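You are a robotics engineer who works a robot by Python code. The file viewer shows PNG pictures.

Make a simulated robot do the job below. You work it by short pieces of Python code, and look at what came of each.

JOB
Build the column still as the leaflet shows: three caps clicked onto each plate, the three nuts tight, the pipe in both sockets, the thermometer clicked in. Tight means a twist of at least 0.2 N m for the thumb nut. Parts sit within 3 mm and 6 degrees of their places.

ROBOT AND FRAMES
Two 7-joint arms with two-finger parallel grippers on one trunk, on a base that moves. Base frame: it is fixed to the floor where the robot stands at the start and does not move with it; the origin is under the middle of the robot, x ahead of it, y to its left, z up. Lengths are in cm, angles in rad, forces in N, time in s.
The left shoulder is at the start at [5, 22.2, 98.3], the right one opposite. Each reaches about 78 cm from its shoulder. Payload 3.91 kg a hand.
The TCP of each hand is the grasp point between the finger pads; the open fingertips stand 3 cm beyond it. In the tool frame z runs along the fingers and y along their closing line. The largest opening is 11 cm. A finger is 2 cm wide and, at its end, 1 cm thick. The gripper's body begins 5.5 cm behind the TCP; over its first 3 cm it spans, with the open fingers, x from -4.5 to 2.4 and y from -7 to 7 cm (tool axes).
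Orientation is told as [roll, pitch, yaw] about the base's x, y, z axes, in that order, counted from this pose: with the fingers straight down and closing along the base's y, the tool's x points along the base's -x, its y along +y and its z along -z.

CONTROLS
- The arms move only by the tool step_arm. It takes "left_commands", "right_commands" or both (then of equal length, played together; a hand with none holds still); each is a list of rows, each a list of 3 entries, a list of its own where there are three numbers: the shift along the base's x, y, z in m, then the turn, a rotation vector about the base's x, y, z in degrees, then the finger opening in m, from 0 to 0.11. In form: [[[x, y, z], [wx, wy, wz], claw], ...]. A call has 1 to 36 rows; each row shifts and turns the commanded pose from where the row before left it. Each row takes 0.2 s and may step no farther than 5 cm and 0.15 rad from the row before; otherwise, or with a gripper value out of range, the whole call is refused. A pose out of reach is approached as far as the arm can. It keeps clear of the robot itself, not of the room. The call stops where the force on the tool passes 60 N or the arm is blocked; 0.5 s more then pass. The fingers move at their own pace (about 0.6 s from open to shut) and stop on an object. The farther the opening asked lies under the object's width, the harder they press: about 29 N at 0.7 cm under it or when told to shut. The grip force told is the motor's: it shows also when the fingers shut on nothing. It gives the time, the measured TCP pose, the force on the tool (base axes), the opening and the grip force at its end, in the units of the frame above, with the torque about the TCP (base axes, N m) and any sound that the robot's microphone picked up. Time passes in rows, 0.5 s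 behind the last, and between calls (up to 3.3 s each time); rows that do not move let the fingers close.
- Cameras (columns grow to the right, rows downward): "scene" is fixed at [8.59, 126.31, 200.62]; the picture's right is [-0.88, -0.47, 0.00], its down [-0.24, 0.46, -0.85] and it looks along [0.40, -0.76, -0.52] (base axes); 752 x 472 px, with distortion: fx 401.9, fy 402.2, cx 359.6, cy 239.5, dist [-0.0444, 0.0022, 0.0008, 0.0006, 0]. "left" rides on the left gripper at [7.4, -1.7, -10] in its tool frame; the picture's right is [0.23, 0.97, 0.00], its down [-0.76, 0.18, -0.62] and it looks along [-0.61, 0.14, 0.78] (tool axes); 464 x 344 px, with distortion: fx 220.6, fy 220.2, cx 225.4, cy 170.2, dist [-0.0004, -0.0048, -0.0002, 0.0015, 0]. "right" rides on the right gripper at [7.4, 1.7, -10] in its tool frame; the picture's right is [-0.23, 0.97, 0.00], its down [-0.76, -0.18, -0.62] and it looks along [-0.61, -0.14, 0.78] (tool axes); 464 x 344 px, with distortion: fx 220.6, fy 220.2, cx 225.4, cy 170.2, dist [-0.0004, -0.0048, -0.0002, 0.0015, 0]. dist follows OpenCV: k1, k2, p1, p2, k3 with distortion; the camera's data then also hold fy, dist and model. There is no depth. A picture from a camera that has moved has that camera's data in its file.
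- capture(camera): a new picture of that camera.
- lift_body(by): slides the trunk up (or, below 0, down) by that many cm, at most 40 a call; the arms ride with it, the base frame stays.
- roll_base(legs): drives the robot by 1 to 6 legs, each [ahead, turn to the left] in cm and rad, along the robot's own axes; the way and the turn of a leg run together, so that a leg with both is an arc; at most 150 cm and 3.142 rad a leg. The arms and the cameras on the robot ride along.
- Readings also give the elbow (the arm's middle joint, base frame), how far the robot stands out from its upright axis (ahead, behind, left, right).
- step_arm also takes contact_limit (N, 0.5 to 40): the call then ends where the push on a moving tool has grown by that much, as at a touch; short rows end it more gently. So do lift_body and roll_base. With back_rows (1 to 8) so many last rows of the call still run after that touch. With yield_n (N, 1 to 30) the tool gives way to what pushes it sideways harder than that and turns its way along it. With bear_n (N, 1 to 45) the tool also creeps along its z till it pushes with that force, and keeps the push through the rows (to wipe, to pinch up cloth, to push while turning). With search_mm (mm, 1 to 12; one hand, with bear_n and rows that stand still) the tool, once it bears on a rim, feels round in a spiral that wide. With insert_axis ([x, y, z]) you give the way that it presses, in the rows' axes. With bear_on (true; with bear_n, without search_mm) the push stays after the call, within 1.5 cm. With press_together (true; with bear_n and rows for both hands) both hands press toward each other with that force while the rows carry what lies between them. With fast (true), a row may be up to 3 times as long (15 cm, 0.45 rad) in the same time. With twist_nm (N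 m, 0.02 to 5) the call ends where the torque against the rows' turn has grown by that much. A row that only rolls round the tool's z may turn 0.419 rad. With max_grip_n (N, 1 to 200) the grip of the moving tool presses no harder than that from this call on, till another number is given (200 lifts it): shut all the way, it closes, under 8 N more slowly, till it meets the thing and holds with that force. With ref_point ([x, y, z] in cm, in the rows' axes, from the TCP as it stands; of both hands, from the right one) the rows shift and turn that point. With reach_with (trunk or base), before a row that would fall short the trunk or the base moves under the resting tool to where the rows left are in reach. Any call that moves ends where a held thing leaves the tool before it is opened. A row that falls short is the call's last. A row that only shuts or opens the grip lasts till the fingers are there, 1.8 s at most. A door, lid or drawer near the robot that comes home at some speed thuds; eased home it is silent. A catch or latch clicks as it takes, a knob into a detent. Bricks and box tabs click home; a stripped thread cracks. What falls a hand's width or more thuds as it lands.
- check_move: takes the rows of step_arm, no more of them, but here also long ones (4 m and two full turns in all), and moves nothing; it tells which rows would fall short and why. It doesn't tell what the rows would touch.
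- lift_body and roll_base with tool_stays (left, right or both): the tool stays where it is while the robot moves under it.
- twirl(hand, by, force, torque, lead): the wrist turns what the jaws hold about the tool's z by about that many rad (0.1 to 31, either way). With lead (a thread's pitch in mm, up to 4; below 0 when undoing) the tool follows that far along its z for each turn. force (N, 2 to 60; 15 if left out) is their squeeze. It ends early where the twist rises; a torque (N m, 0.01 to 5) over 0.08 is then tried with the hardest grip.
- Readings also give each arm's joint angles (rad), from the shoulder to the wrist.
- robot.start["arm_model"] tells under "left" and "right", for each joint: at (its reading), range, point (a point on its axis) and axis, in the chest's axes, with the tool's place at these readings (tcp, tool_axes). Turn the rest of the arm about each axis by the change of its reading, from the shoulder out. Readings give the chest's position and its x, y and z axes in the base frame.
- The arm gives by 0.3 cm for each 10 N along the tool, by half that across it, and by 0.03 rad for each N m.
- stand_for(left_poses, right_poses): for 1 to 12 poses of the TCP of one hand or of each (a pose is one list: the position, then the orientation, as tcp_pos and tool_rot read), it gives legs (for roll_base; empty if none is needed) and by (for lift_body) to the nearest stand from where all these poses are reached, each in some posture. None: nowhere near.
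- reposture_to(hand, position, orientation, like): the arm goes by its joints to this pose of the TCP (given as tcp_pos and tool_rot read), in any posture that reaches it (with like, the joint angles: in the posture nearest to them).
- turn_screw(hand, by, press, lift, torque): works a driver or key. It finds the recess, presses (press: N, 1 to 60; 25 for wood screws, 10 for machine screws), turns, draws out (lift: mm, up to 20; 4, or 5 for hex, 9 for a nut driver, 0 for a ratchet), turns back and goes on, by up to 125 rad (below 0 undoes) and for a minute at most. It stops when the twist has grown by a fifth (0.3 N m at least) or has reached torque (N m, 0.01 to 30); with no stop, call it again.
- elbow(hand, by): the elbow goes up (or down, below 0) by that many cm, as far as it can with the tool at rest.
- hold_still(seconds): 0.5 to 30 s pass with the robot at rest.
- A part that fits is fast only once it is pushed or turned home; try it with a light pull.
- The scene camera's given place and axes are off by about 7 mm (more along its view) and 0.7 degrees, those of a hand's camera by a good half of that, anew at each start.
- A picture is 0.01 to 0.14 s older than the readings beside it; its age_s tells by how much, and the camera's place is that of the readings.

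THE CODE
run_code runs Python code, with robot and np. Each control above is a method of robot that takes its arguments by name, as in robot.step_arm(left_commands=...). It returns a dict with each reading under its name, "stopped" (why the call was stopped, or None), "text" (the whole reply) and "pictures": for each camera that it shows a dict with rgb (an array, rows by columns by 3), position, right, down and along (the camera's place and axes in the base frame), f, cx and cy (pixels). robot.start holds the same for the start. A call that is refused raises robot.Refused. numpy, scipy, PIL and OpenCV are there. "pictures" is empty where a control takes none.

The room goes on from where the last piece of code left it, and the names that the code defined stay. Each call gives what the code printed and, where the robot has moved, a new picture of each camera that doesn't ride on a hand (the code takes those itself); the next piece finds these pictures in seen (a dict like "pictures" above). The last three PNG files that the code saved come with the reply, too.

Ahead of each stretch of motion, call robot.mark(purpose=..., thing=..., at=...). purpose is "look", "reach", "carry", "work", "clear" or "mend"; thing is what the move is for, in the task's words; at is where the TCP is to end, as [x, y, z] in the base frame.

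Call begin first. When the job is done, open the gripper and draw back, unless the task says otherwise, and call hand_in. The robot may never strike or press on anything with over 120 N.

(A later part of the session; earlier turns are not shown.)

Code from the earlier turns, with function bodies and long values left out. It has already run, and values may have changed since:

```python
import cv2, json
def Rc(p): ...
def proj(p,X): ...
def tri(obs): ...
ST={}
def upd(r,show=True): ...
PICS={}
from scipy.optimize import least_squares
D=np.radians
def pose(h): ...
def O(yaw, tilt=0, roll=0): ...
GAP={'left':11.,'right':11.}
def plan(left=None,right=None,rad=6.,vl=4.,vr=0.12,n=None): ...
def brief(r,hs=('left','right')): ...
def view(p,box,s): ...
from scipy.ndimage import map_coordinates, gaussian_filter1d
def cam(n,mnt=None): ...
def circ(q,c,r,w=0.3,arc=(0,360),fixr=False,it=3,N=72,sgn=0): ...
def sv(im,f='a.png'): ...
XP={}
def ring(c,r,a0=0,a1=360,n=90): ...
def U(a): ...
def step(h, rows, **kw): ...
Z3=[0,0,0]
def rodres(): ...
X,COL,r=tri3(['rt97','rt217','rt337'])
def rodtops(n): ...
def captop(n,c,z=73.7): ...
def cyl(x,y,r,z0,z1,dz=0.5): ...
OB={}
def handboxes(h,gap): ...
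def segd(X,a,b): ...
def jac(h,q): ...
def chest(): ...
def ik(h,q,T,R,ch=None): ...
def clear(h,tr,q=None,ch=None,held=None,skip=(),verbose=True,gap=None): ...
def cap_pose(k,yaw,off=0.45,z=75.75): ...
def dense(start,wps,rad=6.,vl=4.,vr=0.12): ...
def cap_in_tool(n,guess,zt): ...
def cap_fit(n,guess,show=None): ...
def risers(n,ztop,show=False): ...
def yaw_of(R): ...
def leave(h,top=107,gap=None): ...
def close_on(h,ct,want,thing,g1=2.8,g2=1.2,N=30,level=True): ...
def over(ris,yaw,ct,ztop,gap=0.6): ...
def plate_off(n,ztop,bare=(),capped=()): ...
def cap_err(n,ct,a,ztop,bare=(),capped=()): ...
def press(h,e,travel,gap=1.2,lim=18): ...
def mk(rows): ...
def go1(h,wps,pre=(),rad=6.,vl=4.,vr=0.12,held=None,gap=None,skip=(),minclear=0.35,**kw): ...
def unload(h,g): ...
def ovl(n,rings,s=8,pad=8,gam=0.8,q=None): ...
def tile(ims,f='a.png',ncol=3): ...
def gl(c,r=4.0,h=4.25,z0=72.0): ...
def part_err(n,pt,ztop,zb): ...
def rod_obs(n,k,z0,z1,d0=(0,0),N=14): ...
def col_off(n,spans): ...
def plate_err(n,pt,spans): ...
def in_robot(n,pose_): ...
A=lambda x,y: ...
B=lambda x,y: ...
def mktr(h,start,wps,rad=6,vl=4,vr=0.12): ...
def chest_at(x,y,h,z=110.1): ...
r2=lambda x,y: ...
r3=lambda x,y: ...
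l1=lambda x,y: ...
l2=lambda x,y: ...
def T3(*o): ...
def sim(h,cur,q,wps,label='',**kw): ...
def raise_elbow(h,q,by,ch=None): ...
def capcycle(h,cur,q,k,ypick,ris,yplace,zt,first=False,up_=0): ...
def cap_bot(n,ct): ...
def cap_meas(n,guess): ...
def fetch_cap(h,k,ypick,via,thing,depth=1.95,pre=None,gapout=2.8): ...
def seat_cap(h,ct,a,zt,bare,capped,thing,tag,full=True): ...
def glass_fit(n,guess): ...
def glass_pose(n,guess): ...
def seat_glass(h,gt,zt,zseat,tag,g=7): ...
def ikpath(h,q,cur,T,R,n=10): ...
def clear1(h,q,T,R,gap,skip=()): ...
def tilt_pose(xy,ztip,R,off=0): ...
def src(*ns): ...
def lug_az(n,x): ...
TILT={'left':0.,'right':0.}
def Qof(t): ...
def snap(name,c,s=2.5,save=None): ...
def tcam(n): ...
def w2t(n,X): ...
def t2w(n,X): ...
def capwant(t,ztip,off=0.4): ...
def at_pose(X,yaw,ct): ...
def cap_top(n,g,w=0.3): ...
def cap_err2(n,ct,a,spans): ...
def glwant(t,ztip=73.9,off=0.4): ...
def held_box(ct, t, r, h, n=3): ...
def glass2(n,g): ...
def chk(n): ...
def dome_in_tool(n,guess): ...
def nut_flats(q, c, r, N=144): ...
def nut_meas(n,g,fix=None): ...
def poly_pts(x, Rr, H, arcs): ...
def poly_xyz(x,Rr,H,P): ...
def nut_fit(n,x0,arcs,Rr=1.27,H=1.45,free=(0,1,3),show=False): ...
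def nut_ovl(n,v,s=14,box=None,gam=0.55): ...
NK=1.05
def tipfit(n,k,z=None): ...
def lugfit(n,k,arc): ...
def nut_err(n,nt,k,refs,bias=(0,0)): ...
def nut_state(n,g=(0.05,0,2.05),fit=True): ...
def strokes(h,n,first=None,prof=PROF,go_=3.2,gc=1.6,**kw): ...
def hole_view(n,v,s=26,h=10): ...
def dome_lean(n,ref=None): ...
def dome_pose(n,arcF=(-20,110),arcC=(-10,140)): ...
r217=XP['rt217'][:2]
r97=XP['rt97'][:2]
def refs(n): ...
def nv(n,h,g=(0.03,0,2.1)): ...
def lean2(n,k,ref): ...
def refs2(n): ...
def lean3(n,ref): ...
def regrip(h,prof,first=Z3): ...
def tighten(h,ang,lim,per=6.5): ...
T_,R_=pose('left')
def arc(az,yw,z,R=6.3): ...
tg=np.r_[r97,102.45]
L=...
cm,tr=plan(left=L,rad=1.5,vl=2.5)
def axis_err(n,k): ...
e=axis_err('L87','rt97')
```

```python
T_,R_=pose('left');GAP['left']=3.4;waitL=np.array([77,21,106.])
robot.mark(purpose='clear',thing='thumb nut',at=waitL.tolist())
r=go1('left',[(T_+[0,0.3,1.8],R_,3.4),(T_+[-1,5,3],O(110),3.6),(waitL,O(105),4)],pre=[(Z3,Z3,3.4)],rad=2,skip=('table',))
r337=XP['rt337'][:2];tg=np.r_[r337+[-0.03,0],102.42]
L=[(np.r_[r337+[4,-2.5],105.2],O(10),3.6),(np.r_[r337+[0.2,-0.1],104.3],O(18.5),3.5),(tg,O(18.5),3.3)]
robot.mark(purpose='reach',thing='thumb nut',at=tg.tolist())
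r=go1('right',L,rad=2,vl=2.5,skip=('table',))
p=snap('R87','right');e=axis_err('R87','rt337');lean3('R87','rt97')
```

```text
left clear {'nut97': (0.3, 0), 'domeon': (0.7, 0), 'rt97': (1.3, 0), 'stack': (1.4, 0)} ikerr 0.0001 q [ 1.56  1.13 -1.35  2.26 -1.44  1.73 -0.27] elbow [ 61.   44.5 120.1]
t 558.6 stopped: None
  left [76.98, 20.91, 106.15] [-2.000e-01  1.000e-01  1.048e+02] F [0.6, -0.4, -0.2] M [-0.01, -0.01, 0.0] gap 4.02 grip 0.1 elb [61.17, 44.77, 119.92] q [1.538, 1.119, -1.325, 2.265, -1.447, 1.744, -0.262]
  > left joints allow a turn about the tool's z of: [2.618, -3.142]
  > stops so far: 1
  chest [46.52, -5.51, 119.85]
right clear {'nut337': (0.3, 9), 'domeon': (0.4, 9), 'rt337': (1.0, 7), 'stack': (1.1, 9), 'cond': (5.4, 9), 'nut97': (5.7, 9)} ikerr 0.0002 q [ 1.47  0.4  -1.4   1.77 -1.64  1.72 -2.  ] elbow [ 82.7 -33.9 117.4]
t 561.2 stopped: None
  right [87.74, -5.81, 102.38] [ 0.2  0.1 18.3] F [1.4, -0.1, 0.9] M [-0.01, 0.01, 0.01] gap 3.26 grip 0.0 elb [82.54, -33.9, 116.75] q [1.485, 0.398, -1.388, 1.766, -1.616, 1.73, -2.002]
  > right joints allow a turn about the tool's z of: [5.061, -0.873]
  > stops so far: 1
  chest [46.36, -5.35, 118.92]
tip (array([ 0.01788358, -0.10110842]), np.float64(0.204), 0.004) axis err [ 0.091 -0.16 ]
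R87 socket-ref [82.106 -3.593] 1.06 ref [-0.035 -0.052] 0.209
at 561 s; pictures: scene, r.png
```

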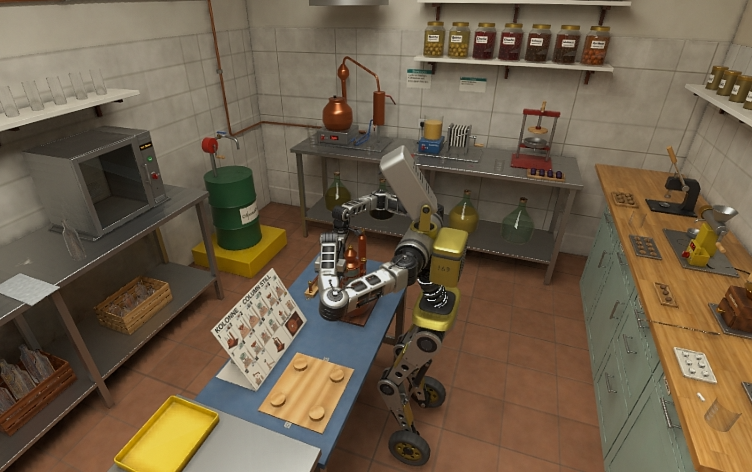

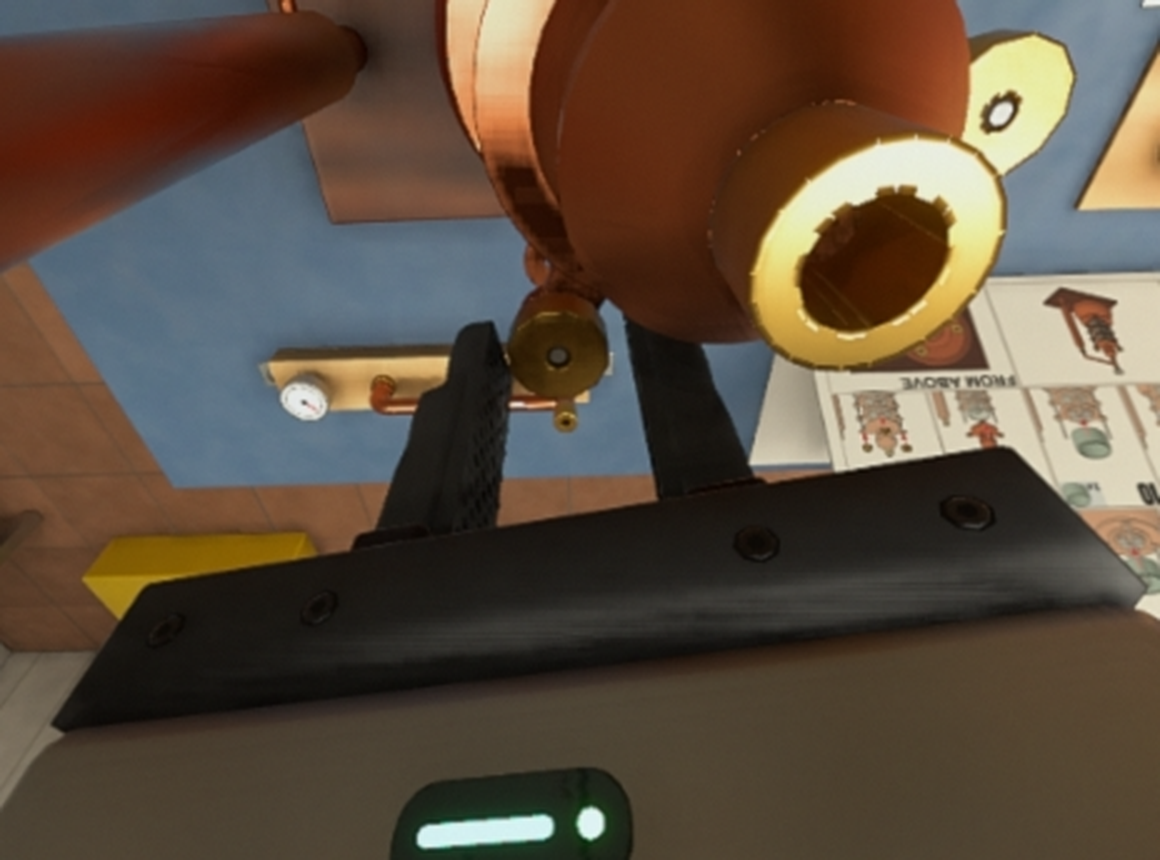

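```python
robot.mark(purpose='work',thing='thumb nut',at=tg.tolist())
step('right',[([e[0]*0.6,e[1]*0.8,0],Z3,3.0),(Z3,Z3,0.8),(Z3,Z3,0.8)])
for i in range(5):
    r=tighten('right',85.5 if i==0 else 89,0.35,per=9 if i>1 else 13)
    ims=[];v=nv(f'R88{i}','right')
    if r['stopped']: break
    dome_pose(f'R88{i}')
    if i<4: regrip('right',[21,23,23,22])
```

```text
t 562.1 stopped: None
  right [87.63, -5.91, 102.29] [ 0.2  0.1 18.3] F [-1.5, -0.7, -0.1] M [-0.03, -0.04, -0.01] gap 2.41 grip 28.7 elb [82.65, -33.94, 116.81] q [1.485, 0.403, -1.388, 1.77, -1.616, 1.73, -2.002]
  > left_mean force: [-0.32, 0.07, -0.11]
  > right_mean force: [-1.55, 0.01, 0.54]
  > right joints allow a turn about the tool's z of: [5.061, -0.873]
  > stops so far: 1
  chest [46.34, -5.36, 118.92]
t 563.9 stopped: None
  right [87.7, -5.71, 102.32] [ -0.2   0.6 -66.9] F [-1.7, 4.8, -0.3] M [-0.01, 0.05, 0.1] gap 2.41 grip 28.9 elb [82.69, -33.76, 116.47] q [1.466, 0.4, -1.365, 1.768, -1.628, 1.745, -0.517]
  > right joints allow a turn about the tool's z of: [3.491, -2.443]
  > stops so far: 1
  chest [46.36, -5.31, 118.91]
 nutfit R880 [-0.092 -0.013  2.1    8.486  1.265  1.05 ] rms 0.08 36 36
R880 flange [82.151 -3.653] 0.01 cone [82.281 -3.523] 3.32 0.005 socket [82.133 -3.603] 1.059 bore [82.142 -3.545] lean [-0.017  0.05 ] lug3 [-0.168 -0.017] Tz 102.35
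t 566.6 stopped: None
  right [87.92, -5.8, 102.29] [ 0.5 -0.2 22. ] F [-0.1, 1.6, 0.4] M [0.09, -0.01, 0.05] gap 2.41 grip 29.0 elb [82.57, -34.16, 116.94] q [1.485, 0.408, -1.388, 1.773, -1.618, 1.723, -2.068]
  > left_mean force: [0.04, 0.17, 0.19]
  > right_mean force: [0.18, 1.92, -0.34]
  > right joints allow a turn about the tool's z of: [5.061, -0.873]
  > stops so far: 1
  chest [46.36, -5.33, 118.92]
t 568.4 stopped: None
  right [87.91, -5.82, 102.27] [  0.2   0.3 -66.7] F [-1.5, 3.1, 0.2] M [-0.04, 0.0, 0.1] gap 2.41 grip 28.8 elb [82.52, -33.94, 116.48] q [1.464, 0.403, -1.365, 1.775, -1.635, 1.744, -0.518]
  > right joints allow a turn about the tool's z of: [3.491, -2.443]
  > stops so far: 1
  chest [46.36, -5.32, 118.92]
 nutfit R881 [-5.000e-03 -1.600e-02  2.100e+00  7.492e+00  1.265e+00  1.050e+00] rms 0.1 36 36
R881 flange [82.217 -3.667] 0.01 cone [82.352 -3.515] 3.3 0.004 socket [82.241 -3.569] 1.047 bore [82.251 -3.513] lean [0.024 0.098] lug3 [-0.124  0.005] Tz 102.29
t 570.9 stopped: None
  right [87.9, -5.78, 102.44] [ 0.5  0.3 22.2] F [-0.5, 2.6, 0.3] M [0.02, 0.05, 0.06] gap 2.41 grip 29.5 elb [82.73, -34.03, 116.6] q [1.485, 0.403, -1.386, 1.765, -1.611, 1.73, -2.073]
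  > left_mean force: [0.05, -0.43, -0.12]
  > right_mean force: [-1.34, 1.78, 0.17]
  > right joints allow a turn about the tool's z of: [5.061, -0.873]
  > stops so far: 1
  chest [46.35, -5.33, 118.92]
t 573.3 stopped: None
  right [87.9, -5.78, 102.43] [ -0.3   0.5 -66.9] F [-1.1, 2.9, 1.3] M [0.18, -0.13, 0.12] gap 2.41 grip 29.1 elb [82.52, -33.97, 116.23] q [1.466, 0.4, -1.363, 1.763, -1.625, 1.749, -0.522]
  > right joints allow a turn about the tool's z of: [3.491, -2.443]
  > stops so far: 1
  chest [46.34, -5.34, 118.91]
 nutfit R882 [ 0.057 -0.007  2.1    5.579  1.265  1.05 ] rms 0.16 36 36
R882 flange [82.248 -3.612] 0.012 cone [82.359 -3.48 ] 3.32 0.005 socket [82.226 -3.577] 1.084 bore [82.23  -3.545] lean [-0.022  0.035] lug3 [-0.101  0.065] Tz 102.46
t 575.6 stopped: None
  right [87.89, -5.77, 102.41] [ 0.3 -0.1 22.1] F [-1.4, 1.9, -0.2] M [0.02, 0.02, 0.06] gap 2.43 grip 29.1 elb [82.84, -34.09, 116.58] q [1.487, 0.405, -1.388, 1.772, -1.618, 1.726, -2.07]
  > left_mean force: [0.27, 0.2, -0.37]
  > right_mean force: [-0.58, 2.4, 0.16]
  > right joints allow a turn about the tool's z of: [5.061, -0.873]
  > stops so far: 1
  chest [46.36, -5.33, 118.92]
t 577.9 stopped: stopped in row 8 (right hand): the torque grew by the amount asked; the commanded pose is now the measured one
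  right [87.91, -5.86, 102.33] [  0.3   0.2 -29.5] F [1.5, 0.5, 0.4] M [0.01, -0.01, 0.07] gap 2.46 grip 29.4 elb [82.77, -34.05, 116.37] q [1.475, 0.405, -1.374, 1.77, -1.627, 1.737, -1.173]
  > right joints allow a turn about the tool's z of: [4.189, -1.745]
  > stops so far: 1
  > stopped in row 8 (right hand): the torque grew by the amount asked; the commanded pose is now the measured one
  chest [46.38, -5.35, 118.91]
 nutfit R883 [1.7600e-01 1.8000e-02 2.1000e+00 1.9183e+01 1.2650e+00 1.0500e+00] rms 0.14 36 36
at 578 s; pictures: scene, r.png
```

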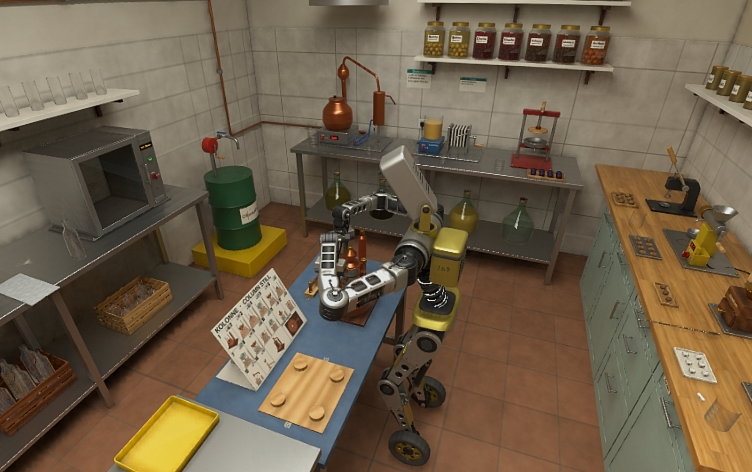

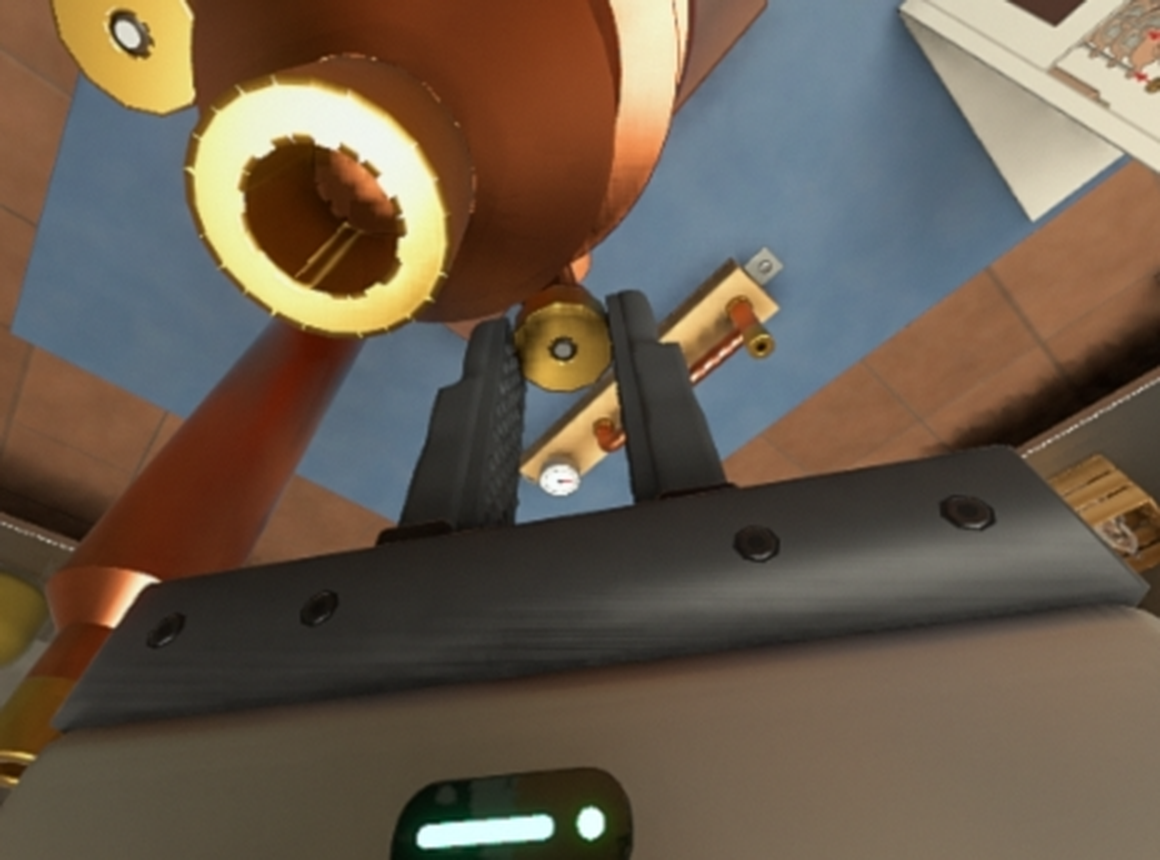

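```python
T_,R_=pose('right');GAP['right']=3.4
tg=np.r_[r217,102.4]
L=[(T_+[0,0,1.8],R_,3.4),arc(-45,-45,104.7,6.8),arc(-82,-75,104.9,7),arc(-120,-108,104.7,6.8),(np.r_[r217,104.1],O(-125),3.5),(tg,O(-125),3.3)]
robot.mark(purpose='reach',thing='thumb nut',at=tg.tolist())
cm,tr=plan(right=L,rad=1.5,vl=2.5);clear('right',tr['right'],skip=('table',));ck=robot.check_move(right_commands=cm['right_commands'])['text'];print(ck)
if 'every row' in ck:
    r=go1('right',L,pre=[(Z3,Z3,3.4)],rad=1.5,vl=2.5,skip=('table',))
    p=snap('R89','right');e=axis_err('R89','rt217')
    ims=[hole_view(n,nut_fit(n,[0.05,0,2.1,ph],[(0,125,235),(0,-50,50)],Rr=1.265,H=NK,free=(0,1,3)),s=20) for n,ph in(('R880',8),('R881',8),('R882',6),('R883',19))];tile(ims,'a.png',ncol=4)
```

```text
right clear {'nut337': (0.4, 1), 'nut217': (0.4, 17), 'domeon': (0.7, 17), 'rt217': (1.0, 14), 'rt337': (1.0, 3), 'stack': (1.3, 17), 'cond': (3.0, 6)} ikerr 0.0001 q [ 1.48  0.45 -1.39  2.16 -1.56  1.74  0.85] elbow [ 82.2 -35.3 116.7]
every row is in reach
right clear {'nut337': (0.4, 1), 'nut217': (0.4, 17), 'domeon': (0.7, 17), 'rt217': (1.0, 14), 'rt337': (1.0, 3), 'stack': (1.3, 17), 'cond': (3.0, 6)} ikerr 0.0001 q [ 1.48  0.45 -1.39  2.16 -1.56  1.74  0.85] elbow [ 82.2 -35.3 116.7]
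t 582.5 stopped: None
  right [77.47, -7.22, 102.2] [ 1.000e-01  1.000e-01 -1.253e+02] F [-0.5, 0.4, 0.2] M [0.0, 0.01, 0.0] gap 3.35 grip 0.1 elb [82.33, -35.48, 117.62] q [1.527, 0.45, -1.422, 2.162, -1.534, 1.7, 0.86]
  > right joints allow a turn about the tool's z of: [2.094, -3.84]
  > stops so far: 1
  chest [46.46, -5.37, 118.46]
tip (array([-0.00848999, -0.16322544]), np.float64(0.236), 0.02) axis err [ 0.039 -0.108]
 nutfit R880 [-0.092 -0.015  2.1    8.595  1.265  1.05 ] rms 0.1 35 35
 nutfit R881 [-4.000e-03 -1.600e-02  2.100e+00  7.495e+00  1.265e+00  1.050e+00] rms 0.09 35 35
 nutfit R882 [ 6.1000e-02 -4.0000e-03  2.1000e+00  1.0604e+01  1.2650e+00  1.0500e+00] rms 0.18 35 35
 nutfit R883 [ 0.173  0.021  2.1   19.49   1.265  1.05 ] rms 0.14 36 36
at 583 s; pictures: scene, r.png, a.png
```

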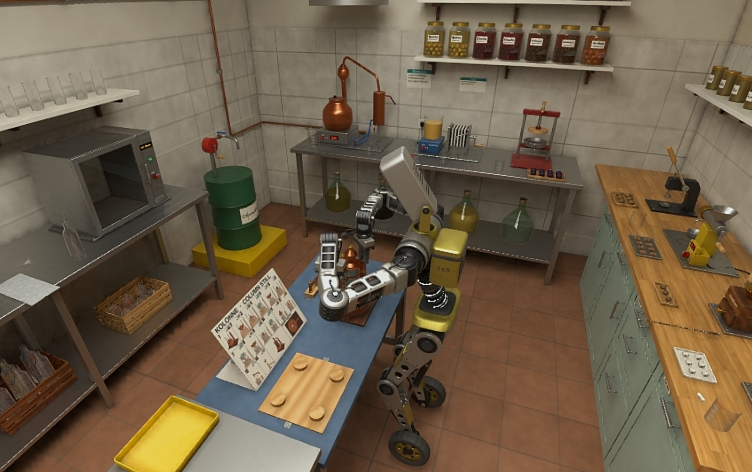

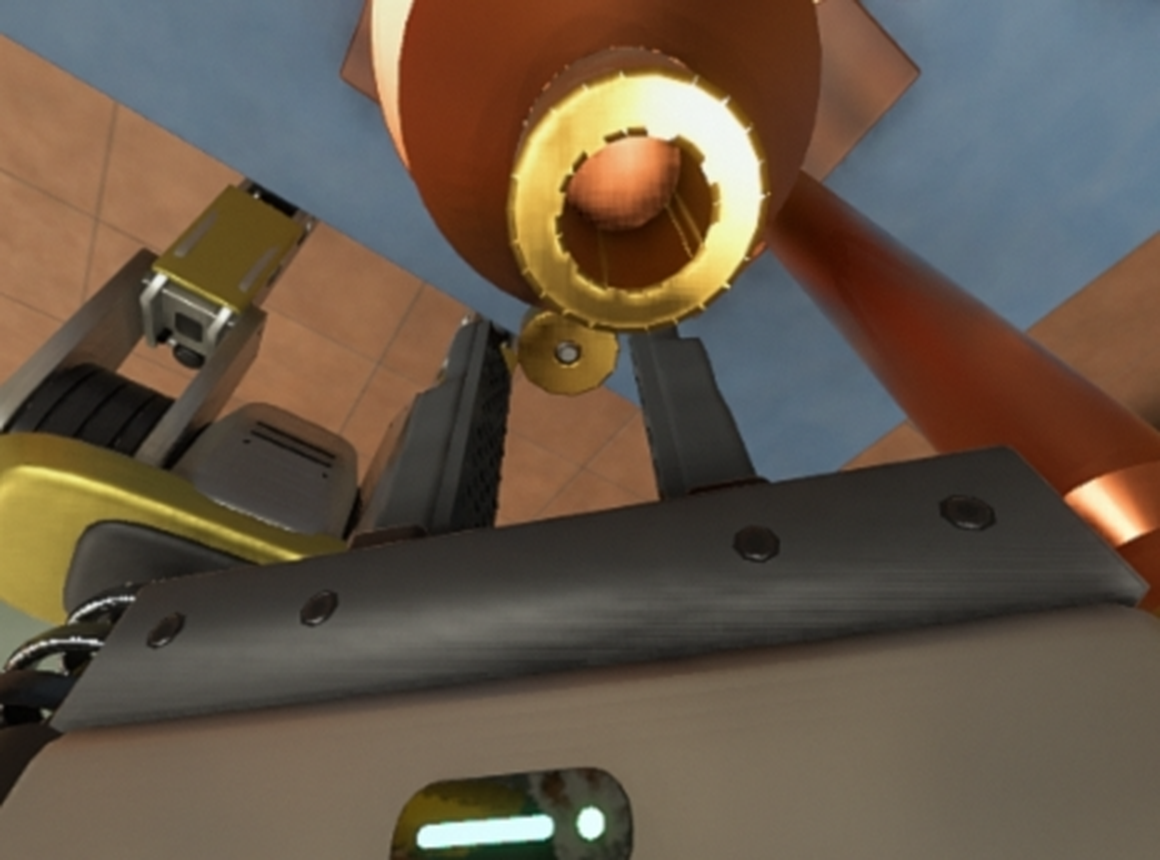

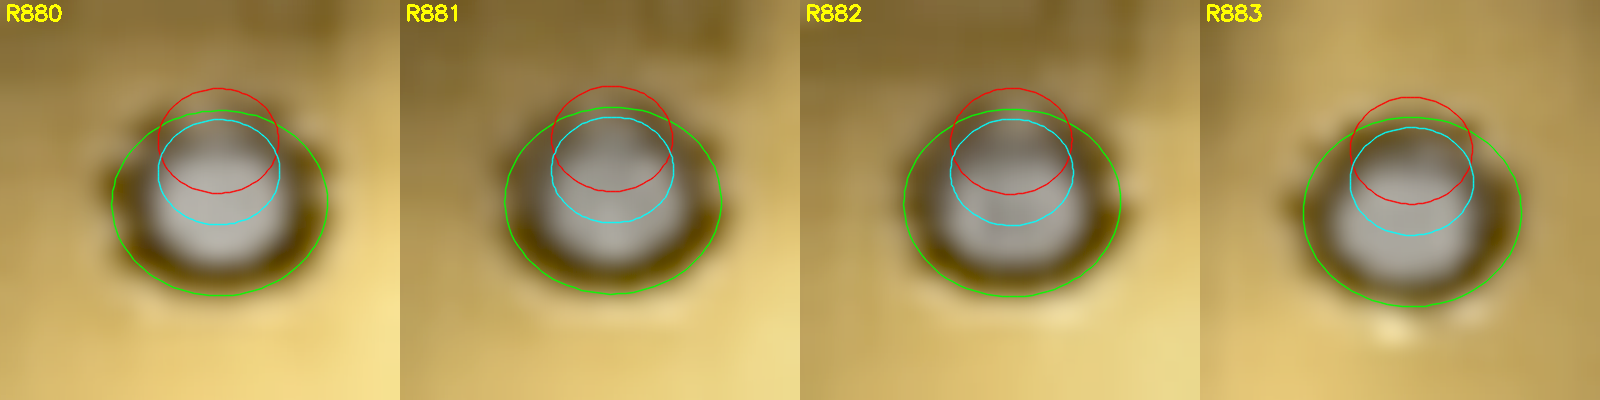

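```python
robot.mark(purpose='work',thing='thumb nut',at=tg.tolist())
step('right',[([e[0]*0.7,e[1]*0.7,0.08],Z3,3.0),(Z3,Z3,0.8),(Z3,Z3,0.8)])
p=snap('R90a','right',save=False);v=nut_fit('R90a',[0.05,0,2.1,22],[(0,125,235)],Rr=1.265,H=NK,free=(0,1,3))
r=tighten('right',60,0.32,per=3)
p=snap('R90','right');v=nut_fit('R90',[0.05,0,2.1,22],[(0,125,235)],Rr=1.265,H=NK,free=(0,1,3))
```

```text
t 583.8 stopped: None
  right [77.3, -7.16, 102.29] [ 1.000e-01  1.000e-01 -1.253e+02] F [0.5, 0.3, -0.4] M [-0.04, -0.05, 0.05] gap 2.45 grip 29.1 elb [82.2, -35.39, 117.67] q [1.527, 0.454, -1.422, 2.164, -1.532, 1.7, 0.857]
  > left_mean force: [-0.11, -0.22, -0.25]
  > right_mean force: [0.12, 0.81, 0.0]
  > right joints allow a turn about the tool's z of: [2.094, -3.84]
  > stops so far: 1
  chest [46.48, -5.36, 118.46]
 nutfit R90a [-1.4000e-02 -2.0000e-03  2.1000e+00  1.9069e+01  1.2650e+00  1.0500e+00] rms 0.05 18 18
t 584.6 stopped: stopped in row 2 (right hand): the torque grew by the amount asked; the commanded pose is now the measured one
  right [77.3, -7.15, 102.31] [ 2.000e-01  1.000e-01 -1.258e+02] F [-0.4, 0.8, -0.7] M [0.02, 0.02, 0.0] gap 2.45 grip 29.2 elb [82.2, -35.39, 117.67] q [1.525, 0.454, -1.421, 2.162, -1.532, 1.702, 0.866]
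  > right joints allow a turn about the tool's z of: [2.094, -3.84]
  > stops so far: 1
  > stopped in row 2 (right hand): the torque grew by the amount asked; the commanded pose is now the measured one
  chest [46.46, -5.36, 118.47]
 nutfit R90 [-8.0000e-03  4.0000e-03  2.1000e+00  1.9095e+01  1.2650e+00  1.0500e+00] rms 0.06 18 18
at 585 s; pictures: scene, r.png
```

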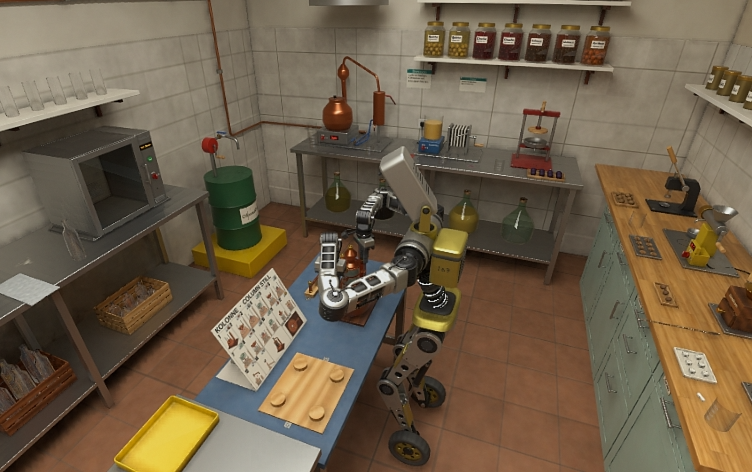

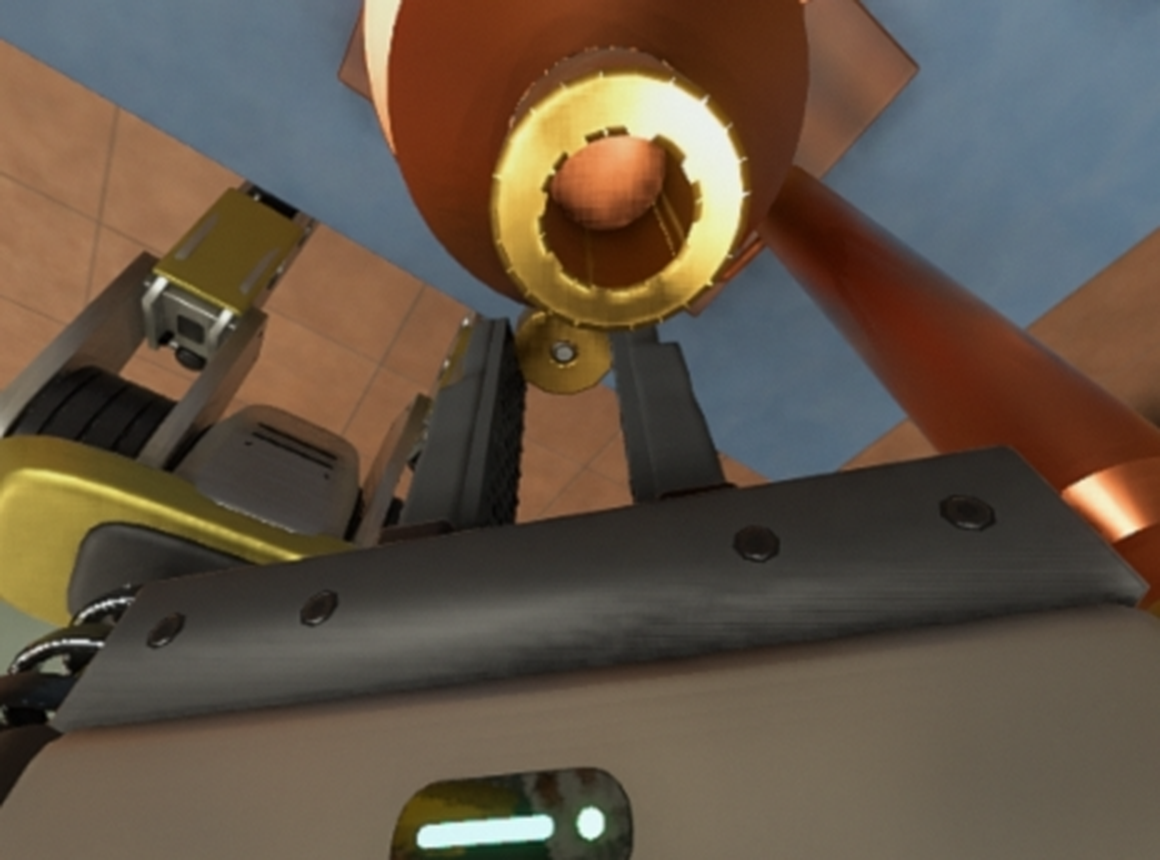

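```python
def crop_at(n,X,half,size=480,gam=0.75):
    q=cam(n);uv=proj(q,[X])[0];b=view(q,(int(uv[0]-half),int(uv[1]-half),int(uv[0]+half),int(uv[1]+half)),size/(2*half));b=(255*(b/255.)**gam).astype(np.uint8).copy();cv2.putText(b,n,(5,20),0,0.7,(255,255,0),2);return b
ims=[crop_at('Lc4a',[105.6,-3.6,77],60),crop_at('Lc5a',[105.6,-3.6,77],55),crop_at('L60',[105.6,-3.6,77],35),crop_at('R65',[107.4,-18.5,76],50),crop_at('Rc6a',[107.8,-21,75],110),crop_at('R72',[108,-22,75],40)]
tile(ims,'a.png')
# leaflet steps 13 and 14
best=[]
for n,p in PICS.items():
    if n.startswith('_') or p.get('cam','scene')=='scene': continue
    q=cam(n);X=np.array([93.3,50,76.5]);Xc=(X-q['position'])@Rc(q)
    if Xc[2]/np.linalg.norm(Xc)>0.6:
        uv=proj(q,[X])[0]
        if 0<uv[0]<464 and 0<uv[1]<210: best.append((round(np.linalg.norm(Xc)),n,uv.round()))
print(sorted(best,key=lambda b:b[0])[:10])
```

```text
[(27, 'L3', array([ 97., 173.])), (64, 'L2', array([339., 148.])), (65, 'L882', array([ 71., 206.])), (79, 'L1', array([417., 162.])), (98, 'R3', array([252., 145.])), (98, 'R6', array([252., 145.])), (98, 'R7', array([252., 145.])), (98, 'R8', array([252., 145.])), (98, 'R9', array([252., 145.])), (98, 'R10', array([252., 145.]))]
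at 585 s; pictures: a.png
```

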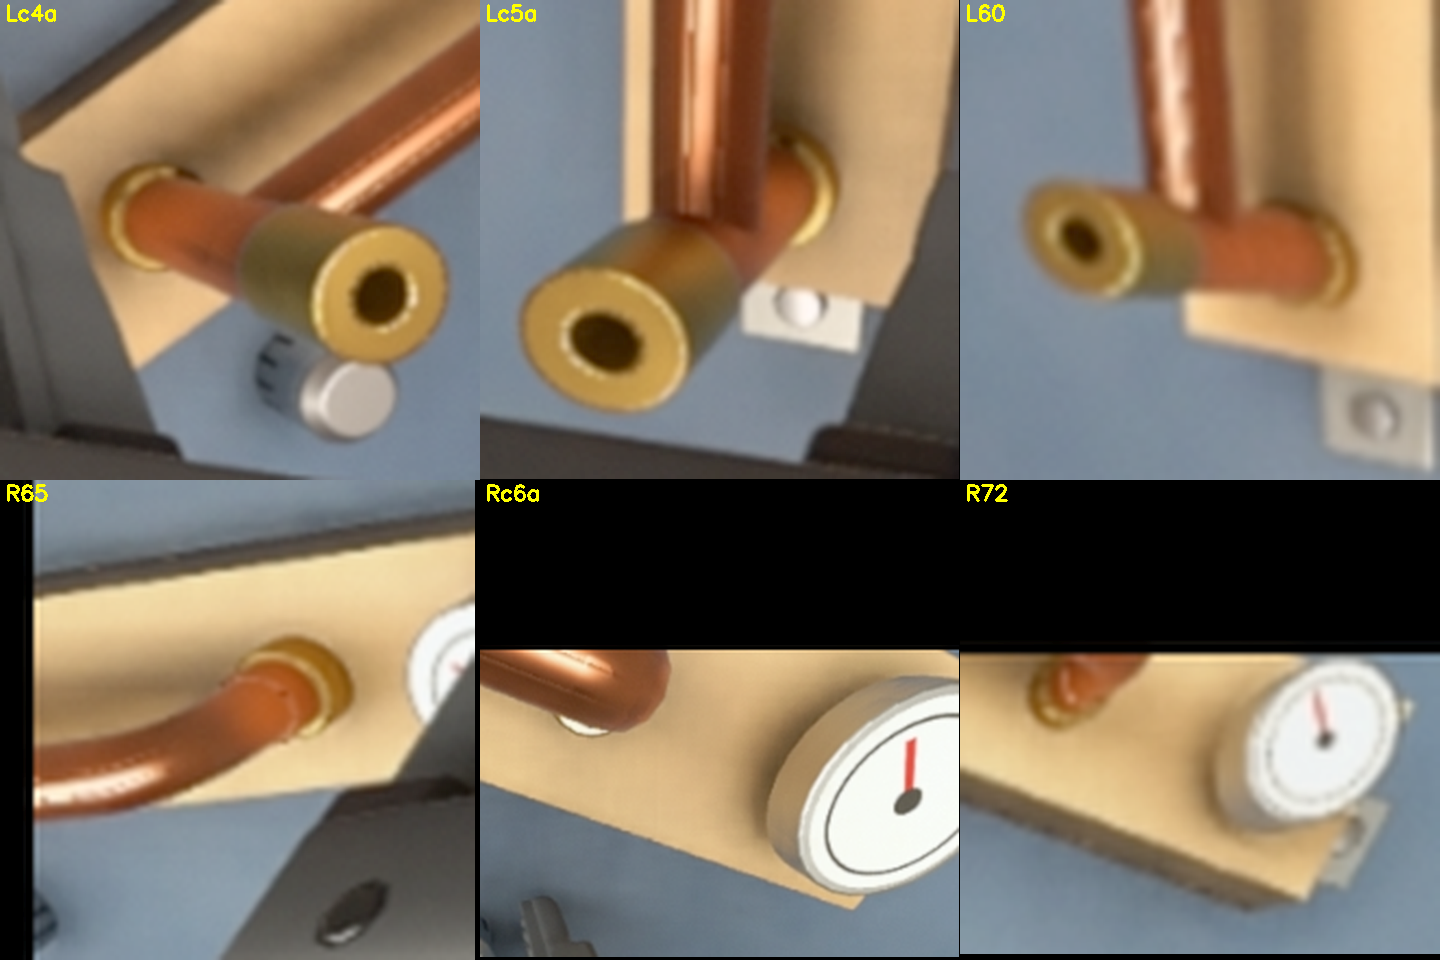

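```python
def multi(X,r,ns,w=0.3,arcs={}):
    o=[]
    for n in ns:
        q=cam(n);f=circ(q,X,r,w,arc=arcs.get(n,(0,360)),fixr=n in arcs);f=circ(q,f[0],f[1],0.12,arc=arcs.get(n,(0,360)),fixr=n in arcs);o.append((q,f[3]));print('  ',n,f[0].round(2),round(f[1],2),round(f[2],3))
    X,e=tri(o);print(' ->',X.round(2),np.round(e,2));return X
PT=multi([105.55,-3.6,80],0.9,['Lc4a','Lc4b','Lc5a','L60','L58','R77','R85','R84'])
TH=multi([108.3,-24.45,76.25],1.55,['R72','R77','R85','R84','R86','L79'],w=0.2)
def tube_obs(n,A,B,r=0.7,N=14):
    # plane through the camera that holds the tube's axis: offset and width
    q=cam(n);img=q['rgb'].astype(float);A=np.array(A);B=np.array(B);u=(B-A)/np.linalg.norm(B-A);out=[]
    for f in np.linspace(0,1,N):
        X=A+(B-A)*f;v=X-q['position'];nr=np.cross(u,v);nr/=np.linalg.norm(nr);s=np.linspace(-1.3,1.3,131);uv=proj(q,X+s[:,None]*nr)
        if uv.min()<2 or uv[:,0].max()>461 or uv[:,1].max()>341: continue
        I=np.stack([map_coordinates(img[...,j],[uv[:,1],uv[:,0]],order=3) for j in range(3)],-1);red=np.log((I[:,0]+8)/(I[:,1]+8));g=gaussian_filter1d(red,2,order=1)
        i=g[5:45].argmax()+5;j=g[86:126].argmin()+86;out.append((f,(s[i]+s[j])/2,(s[j]-s[i])/2,*nr))
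    return np.array(out)
A=np.array([105.8,-5.5,76.9]);B=np.array([107.1,-15.5,76.9]);rows=[];rhs=[]
for n in('Lc4a','Lc4b','Lc5a','Lc5b','L60','R77','R85','L79'):
    o=tube_obs(n,A,B);print(n,len(o),np.median(o[:,1]).round(3),np.median(o[:,2]).round(3),np.median(o[:,3:],0).round(2))
    for f,d,w,*nr in o: rows.append([nr[0]*(1-f),nr[0]*f,nr[2]]);rhs.append(d)
s=least_squares(lambda x:np.array(rows)@x-np.array(rhs),np.zeros(3),loss='cauchy',f_scale=0.05);print(s.x.round(3))
PA=A+[s.x[0],0,s.x[2]];PB=B+[s.x[1],0,s.x[2]];print(PA,PB,np.degrees(np.arctan2(*(PB-PA)[1::-1])))
sv(np.rot90(view(PICS['L3'],(40,90,150,215),8),-1),'a.png')
```

```text
Lc4a [105.6   -3.49  80.  ] 0.88 0.006
   Lc4b [105.46  -3.66  80.  ] 0.91 0.005
   Lc5a [105.78  -3.55  80.  ] 0.89 0.008
   L60 [105.65  -3.56  80.  ] 0.91 0.012
   L58 [105.7   -3.66  80.  ] 0.91 0.014
   R77 [105.65  -3.66  80.  ] 0.92 0.019
   R85 [105.54  -3.74  80.  ] 0.94 0.016
   R84 [105.67  -3.65  80.  ] 0.93 0.029
 -> [105.61  -3.62  80.07] [0.15 0.08 0.14 0.05 0.06 0.03 0.15 0.02]
   R72 [108.51 -24.38  76.25] 1.56 0.037
   R77 [108.19 -24.58  76.25] 1.79 0.039
   R85 [108.46 -24.7   76.25] 1.51 0.04
   R84 [108.28 -24.58  76.25] 1.79 0.039
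   R86 [108.23 -24.54  76.25] 1.77 0.03
   L79 [108.45 -24.41  76.25] 1.77 0.032
 -> [108.2  -24.39  76.49] [0.22 0.14 0.14 0.1  0.14 0.14]
Lc4a 9 -0.12 0.66 [ 0.87  0.11 -0.49]
Lc4b 4 -0.25 0.67 [ 0.81  0.1  -0.58]
Lc5a 8 0.26 0.68 [0.94 0.12 0.32]
Lc5b 7 0.28 0.7 [0.91 0.12 0.39]
L60 6 0.24 0.66 [0.83 0.11 0.55]
R77 14 0.2 0.62 [0.88 0.11 0.46]
R85 14 0.1 0.6 [0.88 0.11 0.47]
L79 14 0.29 0.71 [0.83 0.11 0.55]
[0.074 0.027 0.387]
[105.87405037  -5.5         77.28664101] [107.12672525 -15.5         77.28664101] -82.85989398336119
at 585 s; pictures: a.png
```

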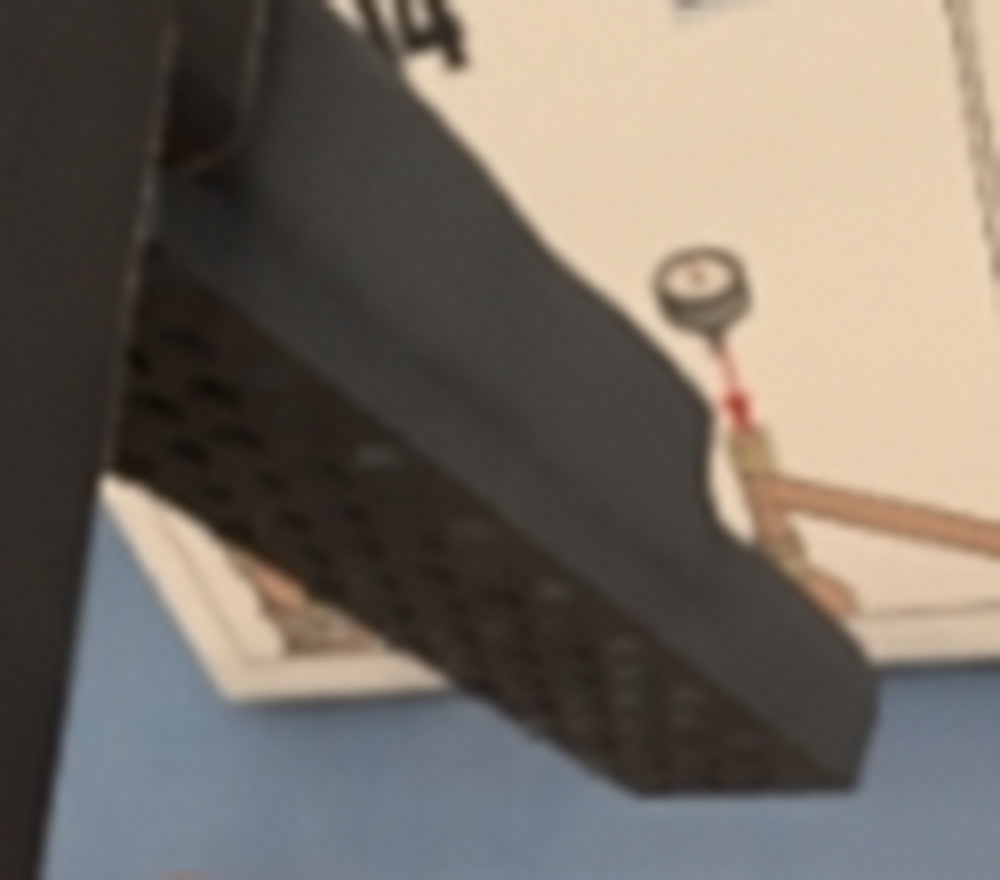

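```python
PT=np.array([105.61,-3.62,80.05]);ZT=77.29;UP=U(-82.6);THP=np.array([108.3,-24.45,76.4])
def pipe_grip(s,tl,over=1.0):
    R=O(-82.6,tl);G=np.r_[PT[:2]+s*UP[:2],ZT];return G-R@np.array([0,0,3-over/np.cos(D(tl))*0.9]),R
cur=(*pose('right'),3.4);q=np.array(ST['right_joint angles']);cp,cR=chest();T_,R_=cur[:2]
for dz in(-6,-9,-12):
  ch=(cp+[0,0,dz],cR)
  for tl in(-28,-35,-42):
    tg,R=pipe_grip(6.3,tl)
    L=[(np.array([95,-14,108.]),O(-100,-10),4),(np.array([104,-11,100.]),R,4),(tg+[0,0,8],R,4),(tg,R,4)]
    q0,_=ikpath('right',q,cur,np.array([85,-12,108.]),O(-110));q0,_=ik('right',q0,np.array([85,-12,108.]),O(-110),ch)
    c2,q2=sim('right',(np.array([85,-12,108.]),O(-110),4),q0,L,f'dz {dz} tilt {tl}',skip=('table','pipe','domeon','nut337','rt337'),ch=ch)
```

```text
dz -6 tilt -28 14 right clear {'rack': (2.0, 13), 'cond/arm': (3.0, 13), 'cond': (3.1, 0)} ikerr 0.0001 q [ 1.17  0.26 -1.23  0.63 -1.5   1.27 -1.38] elbow [ 81.4 -30.  101.7]
dz -6 tilt -35 15 right clear {'rack': (1.9, 14), 'cond': (3.1, 0), 'cond/arm': (3.4, 14)} ikerr 0.0002 q [ 1.14  0.26 -1.16  0.56 -1.41  1.27 -1.5 ] elbow [ 81.1 -30.  101. ]
dz -6 tilt -42 16 right clear {'rack': (1.8, 15), 'cond': (3.1, 0), 'cond/arm': (3.2, 15), 'thermo': (5.7, 15)} ikerr 0.0002 q [ 1.13  0.23 -1.09  0.43 -1.32  1.3  -1.64] elbow [ 81.  -29.2 100.6]
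dz -9 tilt -28 14 right clear {'rack': (2.0, 13), 'cond': (3.1, 0), 'cond/arm': (3.9, 13)} ikerr 0.0001 q [ 1.2   0.31 -1.22  0.73 -1.51  1.31 -1.3 ] elbow [ 81.6 -31.3  99.7]
dz -9 tilt -35 15 right clear {'rack': (1.9, 14), 'cond': (3.1, 0), 'cond/arm': (4.6, 14)} ikerr 0.0001 q [ 1.17  0.32 -1.15  0.68 -1.43  1.31 -1.4 ] elbow [ 81.2 -31.6  98.9]
dz -9 tilt -42 16 right clear {'rack': (1.8, 15), 'cond': (3.1, 0), 'cond/arm': (4.9, 15), 'thermo': (5.7, 15)} ikerr 0.0001 q [ 1.13  0.31 -1.08  0.61 -1.34  1.32 -1.52] elbow [ 80.9 -31.5  98.1]
dz -12 tilt -28 14 right clear {'rack': (2.0, 13), 'cond': (3.1, 0), 'cond/arm': (4.6, 13)} ikerr 0.0001 q [ 1.24  0.34 -1.2   0.8  -1.51  1.35 -1.24] elbow [ 81.8 -32.2  97.8]
dz -12 tilt -35 15 right clear {'rack': (1.9, 14), 'cond': (3.1, 0), 'cond/arm': (5.4, 14)} ikerr 0.0001 q [ 1.2   0.35 -1.14  0.77 -1.43  1.34 -1.33] elbow [ 81.4 -32.7  96.9]
dz -12 tilt -42 16 right clear {'rack': (1.8, 15), 'cond': (3.1, 0), 'thermo': (5.7, 15), 'cond/arm': (5.8, 15)} ikerr 0.0001 q [ 1.16  0.35 -1.07  0.71 -1.35  1.34 -1.43] elbow [ 81.  -32.8  95.9]
at 585 s; pictures: none, as the robot has not moved
```

```python
tlP=-35;tgP,RP=pipe_grip(6.3,tlP);T_,R_=pose('right');GAP['right']=3.4
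OB['pipe']=(np.vstack([np.c_[np.outer(np.linspace(0,15,31),UP[:2])+PT[:2],np.full(31,ZT)],[np.r_[PT[:2],z] for z in np.arange(74,79.4,0.5)]]),0.75)
L=[(T_+[-0.2,-0.2,2.2],R_,3.4),(np.array([79.5,-10.8,106.]),O(-112),3.6),(np.array([91,-11.3,106.5]),O(-92,-6),3.6),(np.array([101,-10.8,101.]),O(-84,-26),3.6),(tgP+[0,0,11.2],RP,3.6)]
cm,tr=plan(right=L,rad=3);q2=clear('right',tr['right'],skip=('table',));ck=robot.check_move(right_commands=cm['right_commands'])['text'];print(ck,tgP)
cp,cR=chest();ch=(cp+[0,0,-8],cR);sim('right',(tgP+[0,0,3.2],RP,3.6),q2,[(tgP,RP,3.4)],'after lowering',skip=('table','pipe'),ch=ch)
```

```text
right clear {'nut217': (0.3, 0), 'domeon': (0.7, 0), 'rt217': (1.3, 0), 'stack': (1.3, 0), 'cond': (3.4, 4), 'nut337': (3.8, 7), 'rt337': (4.5, 7), 'cond/arm': (5.8, 14)} ikerr 0.0002 q [ 1.2   0.35 -1.18  0.75 -1.4   1.32 -1.35] elbow [ 81.4 -32.6 108.8]
every row is in reach [106.56186933 -10.9489879   78.84745613]
after lowering 4 right clear {'rack': (1.9, 3), 'cond/arm': (4.3, 3)} ikerr 0.0002 q [ 1.16  0.3  -1.18  0.65 -1.4   1.29 -1.43] elbow [ 81.2 -31.2  99.7]
at 585 s; pictures: scene
```

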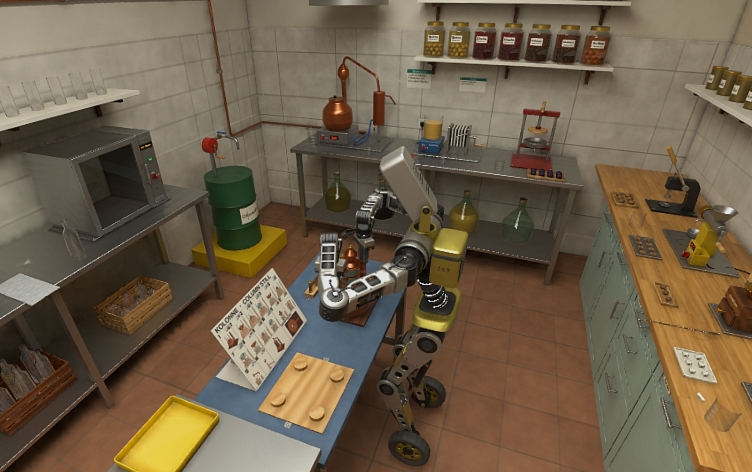

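```python
robot.mark(purpose='reach',thing='pipe',at=tgP.tolist())
r=go1('right',L,pre=[(Z3,Z3,3.4)],rad=3,skip=('table',));TILT['right']=tlP
qn=np.array(ST['right_joint angles']);cp,cR=chest();T_,R_=pose('right');dz=tgP[2]+3.2-T_[2]
c=clear('right',mktr('right',(T_+[0,0,dz],R_,3.6),[(tgP,RP,3.4)]),q=qn,ch=(cp+[0,0,dz],cR),skip=('table','pipe'))
if not r['stopped'] and ST['right_elbow'][1]<-31:
    r=upd(robot.lift_body(by=float(dz),contact_limit=12),False);brief(r)
    p=snap('R91','right')
```

```text
right clear {'nut217': (0.3, 0), 'domeon': (0.7, 0), 'rt217': (1.3, 0), 'stack': (1.3, 0), 'cond': (3.4, 4), 'nut337': (3.8, 7), 'rt337': (4.5, 7), 'cond/arm': (5.8, 14)} ikerr 0.0002 q [ 1.2   0.35 -1.18  0.75 -1.4   1.32 -1.35] elbow [ 81.4 -32.6 108.8]
t 588.5 stopped: None
  right [106.64, -10.85, 90.16] [ -0.3  35.3 -82.8] F [-0.2, 0.4, -0.4] M [-0.01, -0.01, 0.04] gap 3.62 grip 0.1 elb [81.53, -32.54, 109.28] q [1.213, 0.344, -1.211, 0.731, -1.361, 1.307, -1.36]
  > right joints allow a turn about the tool's z of: [4.363, -1.571]
  > stops so far: 1
  chest [46.43, -5.36, 118.7]
right clear {'rack': (1.9, 3), 'cond/arm': (4.3, 3)} ikerr 0.0001 q [ 1.17  0.3  -1.21  0.64 -1.36  1.27 -1.44] elbow [ 81.3 -31.2 100. ]
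t 594.2 stopped: None
  left [76.89, 20.82, 98.02] [-2.000e-01 -1.000e-01  1.049e+02] F [0.1, 0.3, -0.2] M [0.02, -0.02, 0.0] gap 4.02 grip 0.1 elb [61.52, 44.26, 110.96] q [1.567, 1.112, -1.312, 2.255, -1.414, 1.766, -0.258]
  right [106.59, -10.89, 82.06] [ -0.2  35.  -83. ] F [-0.1, 0.8, 0.3] M [0.03, -0.02, 0.0] gap 3.62 grip 0.0 elb [81.56, -32.74, 101.5] q [1.22, 0.347, -1.232, 0.733, -1.346, 1.299, -1.358]
  > stops so far: 1
  chest [46.47, -5.5, 110.65]
at 594 s; pictures: scene, r.png
```

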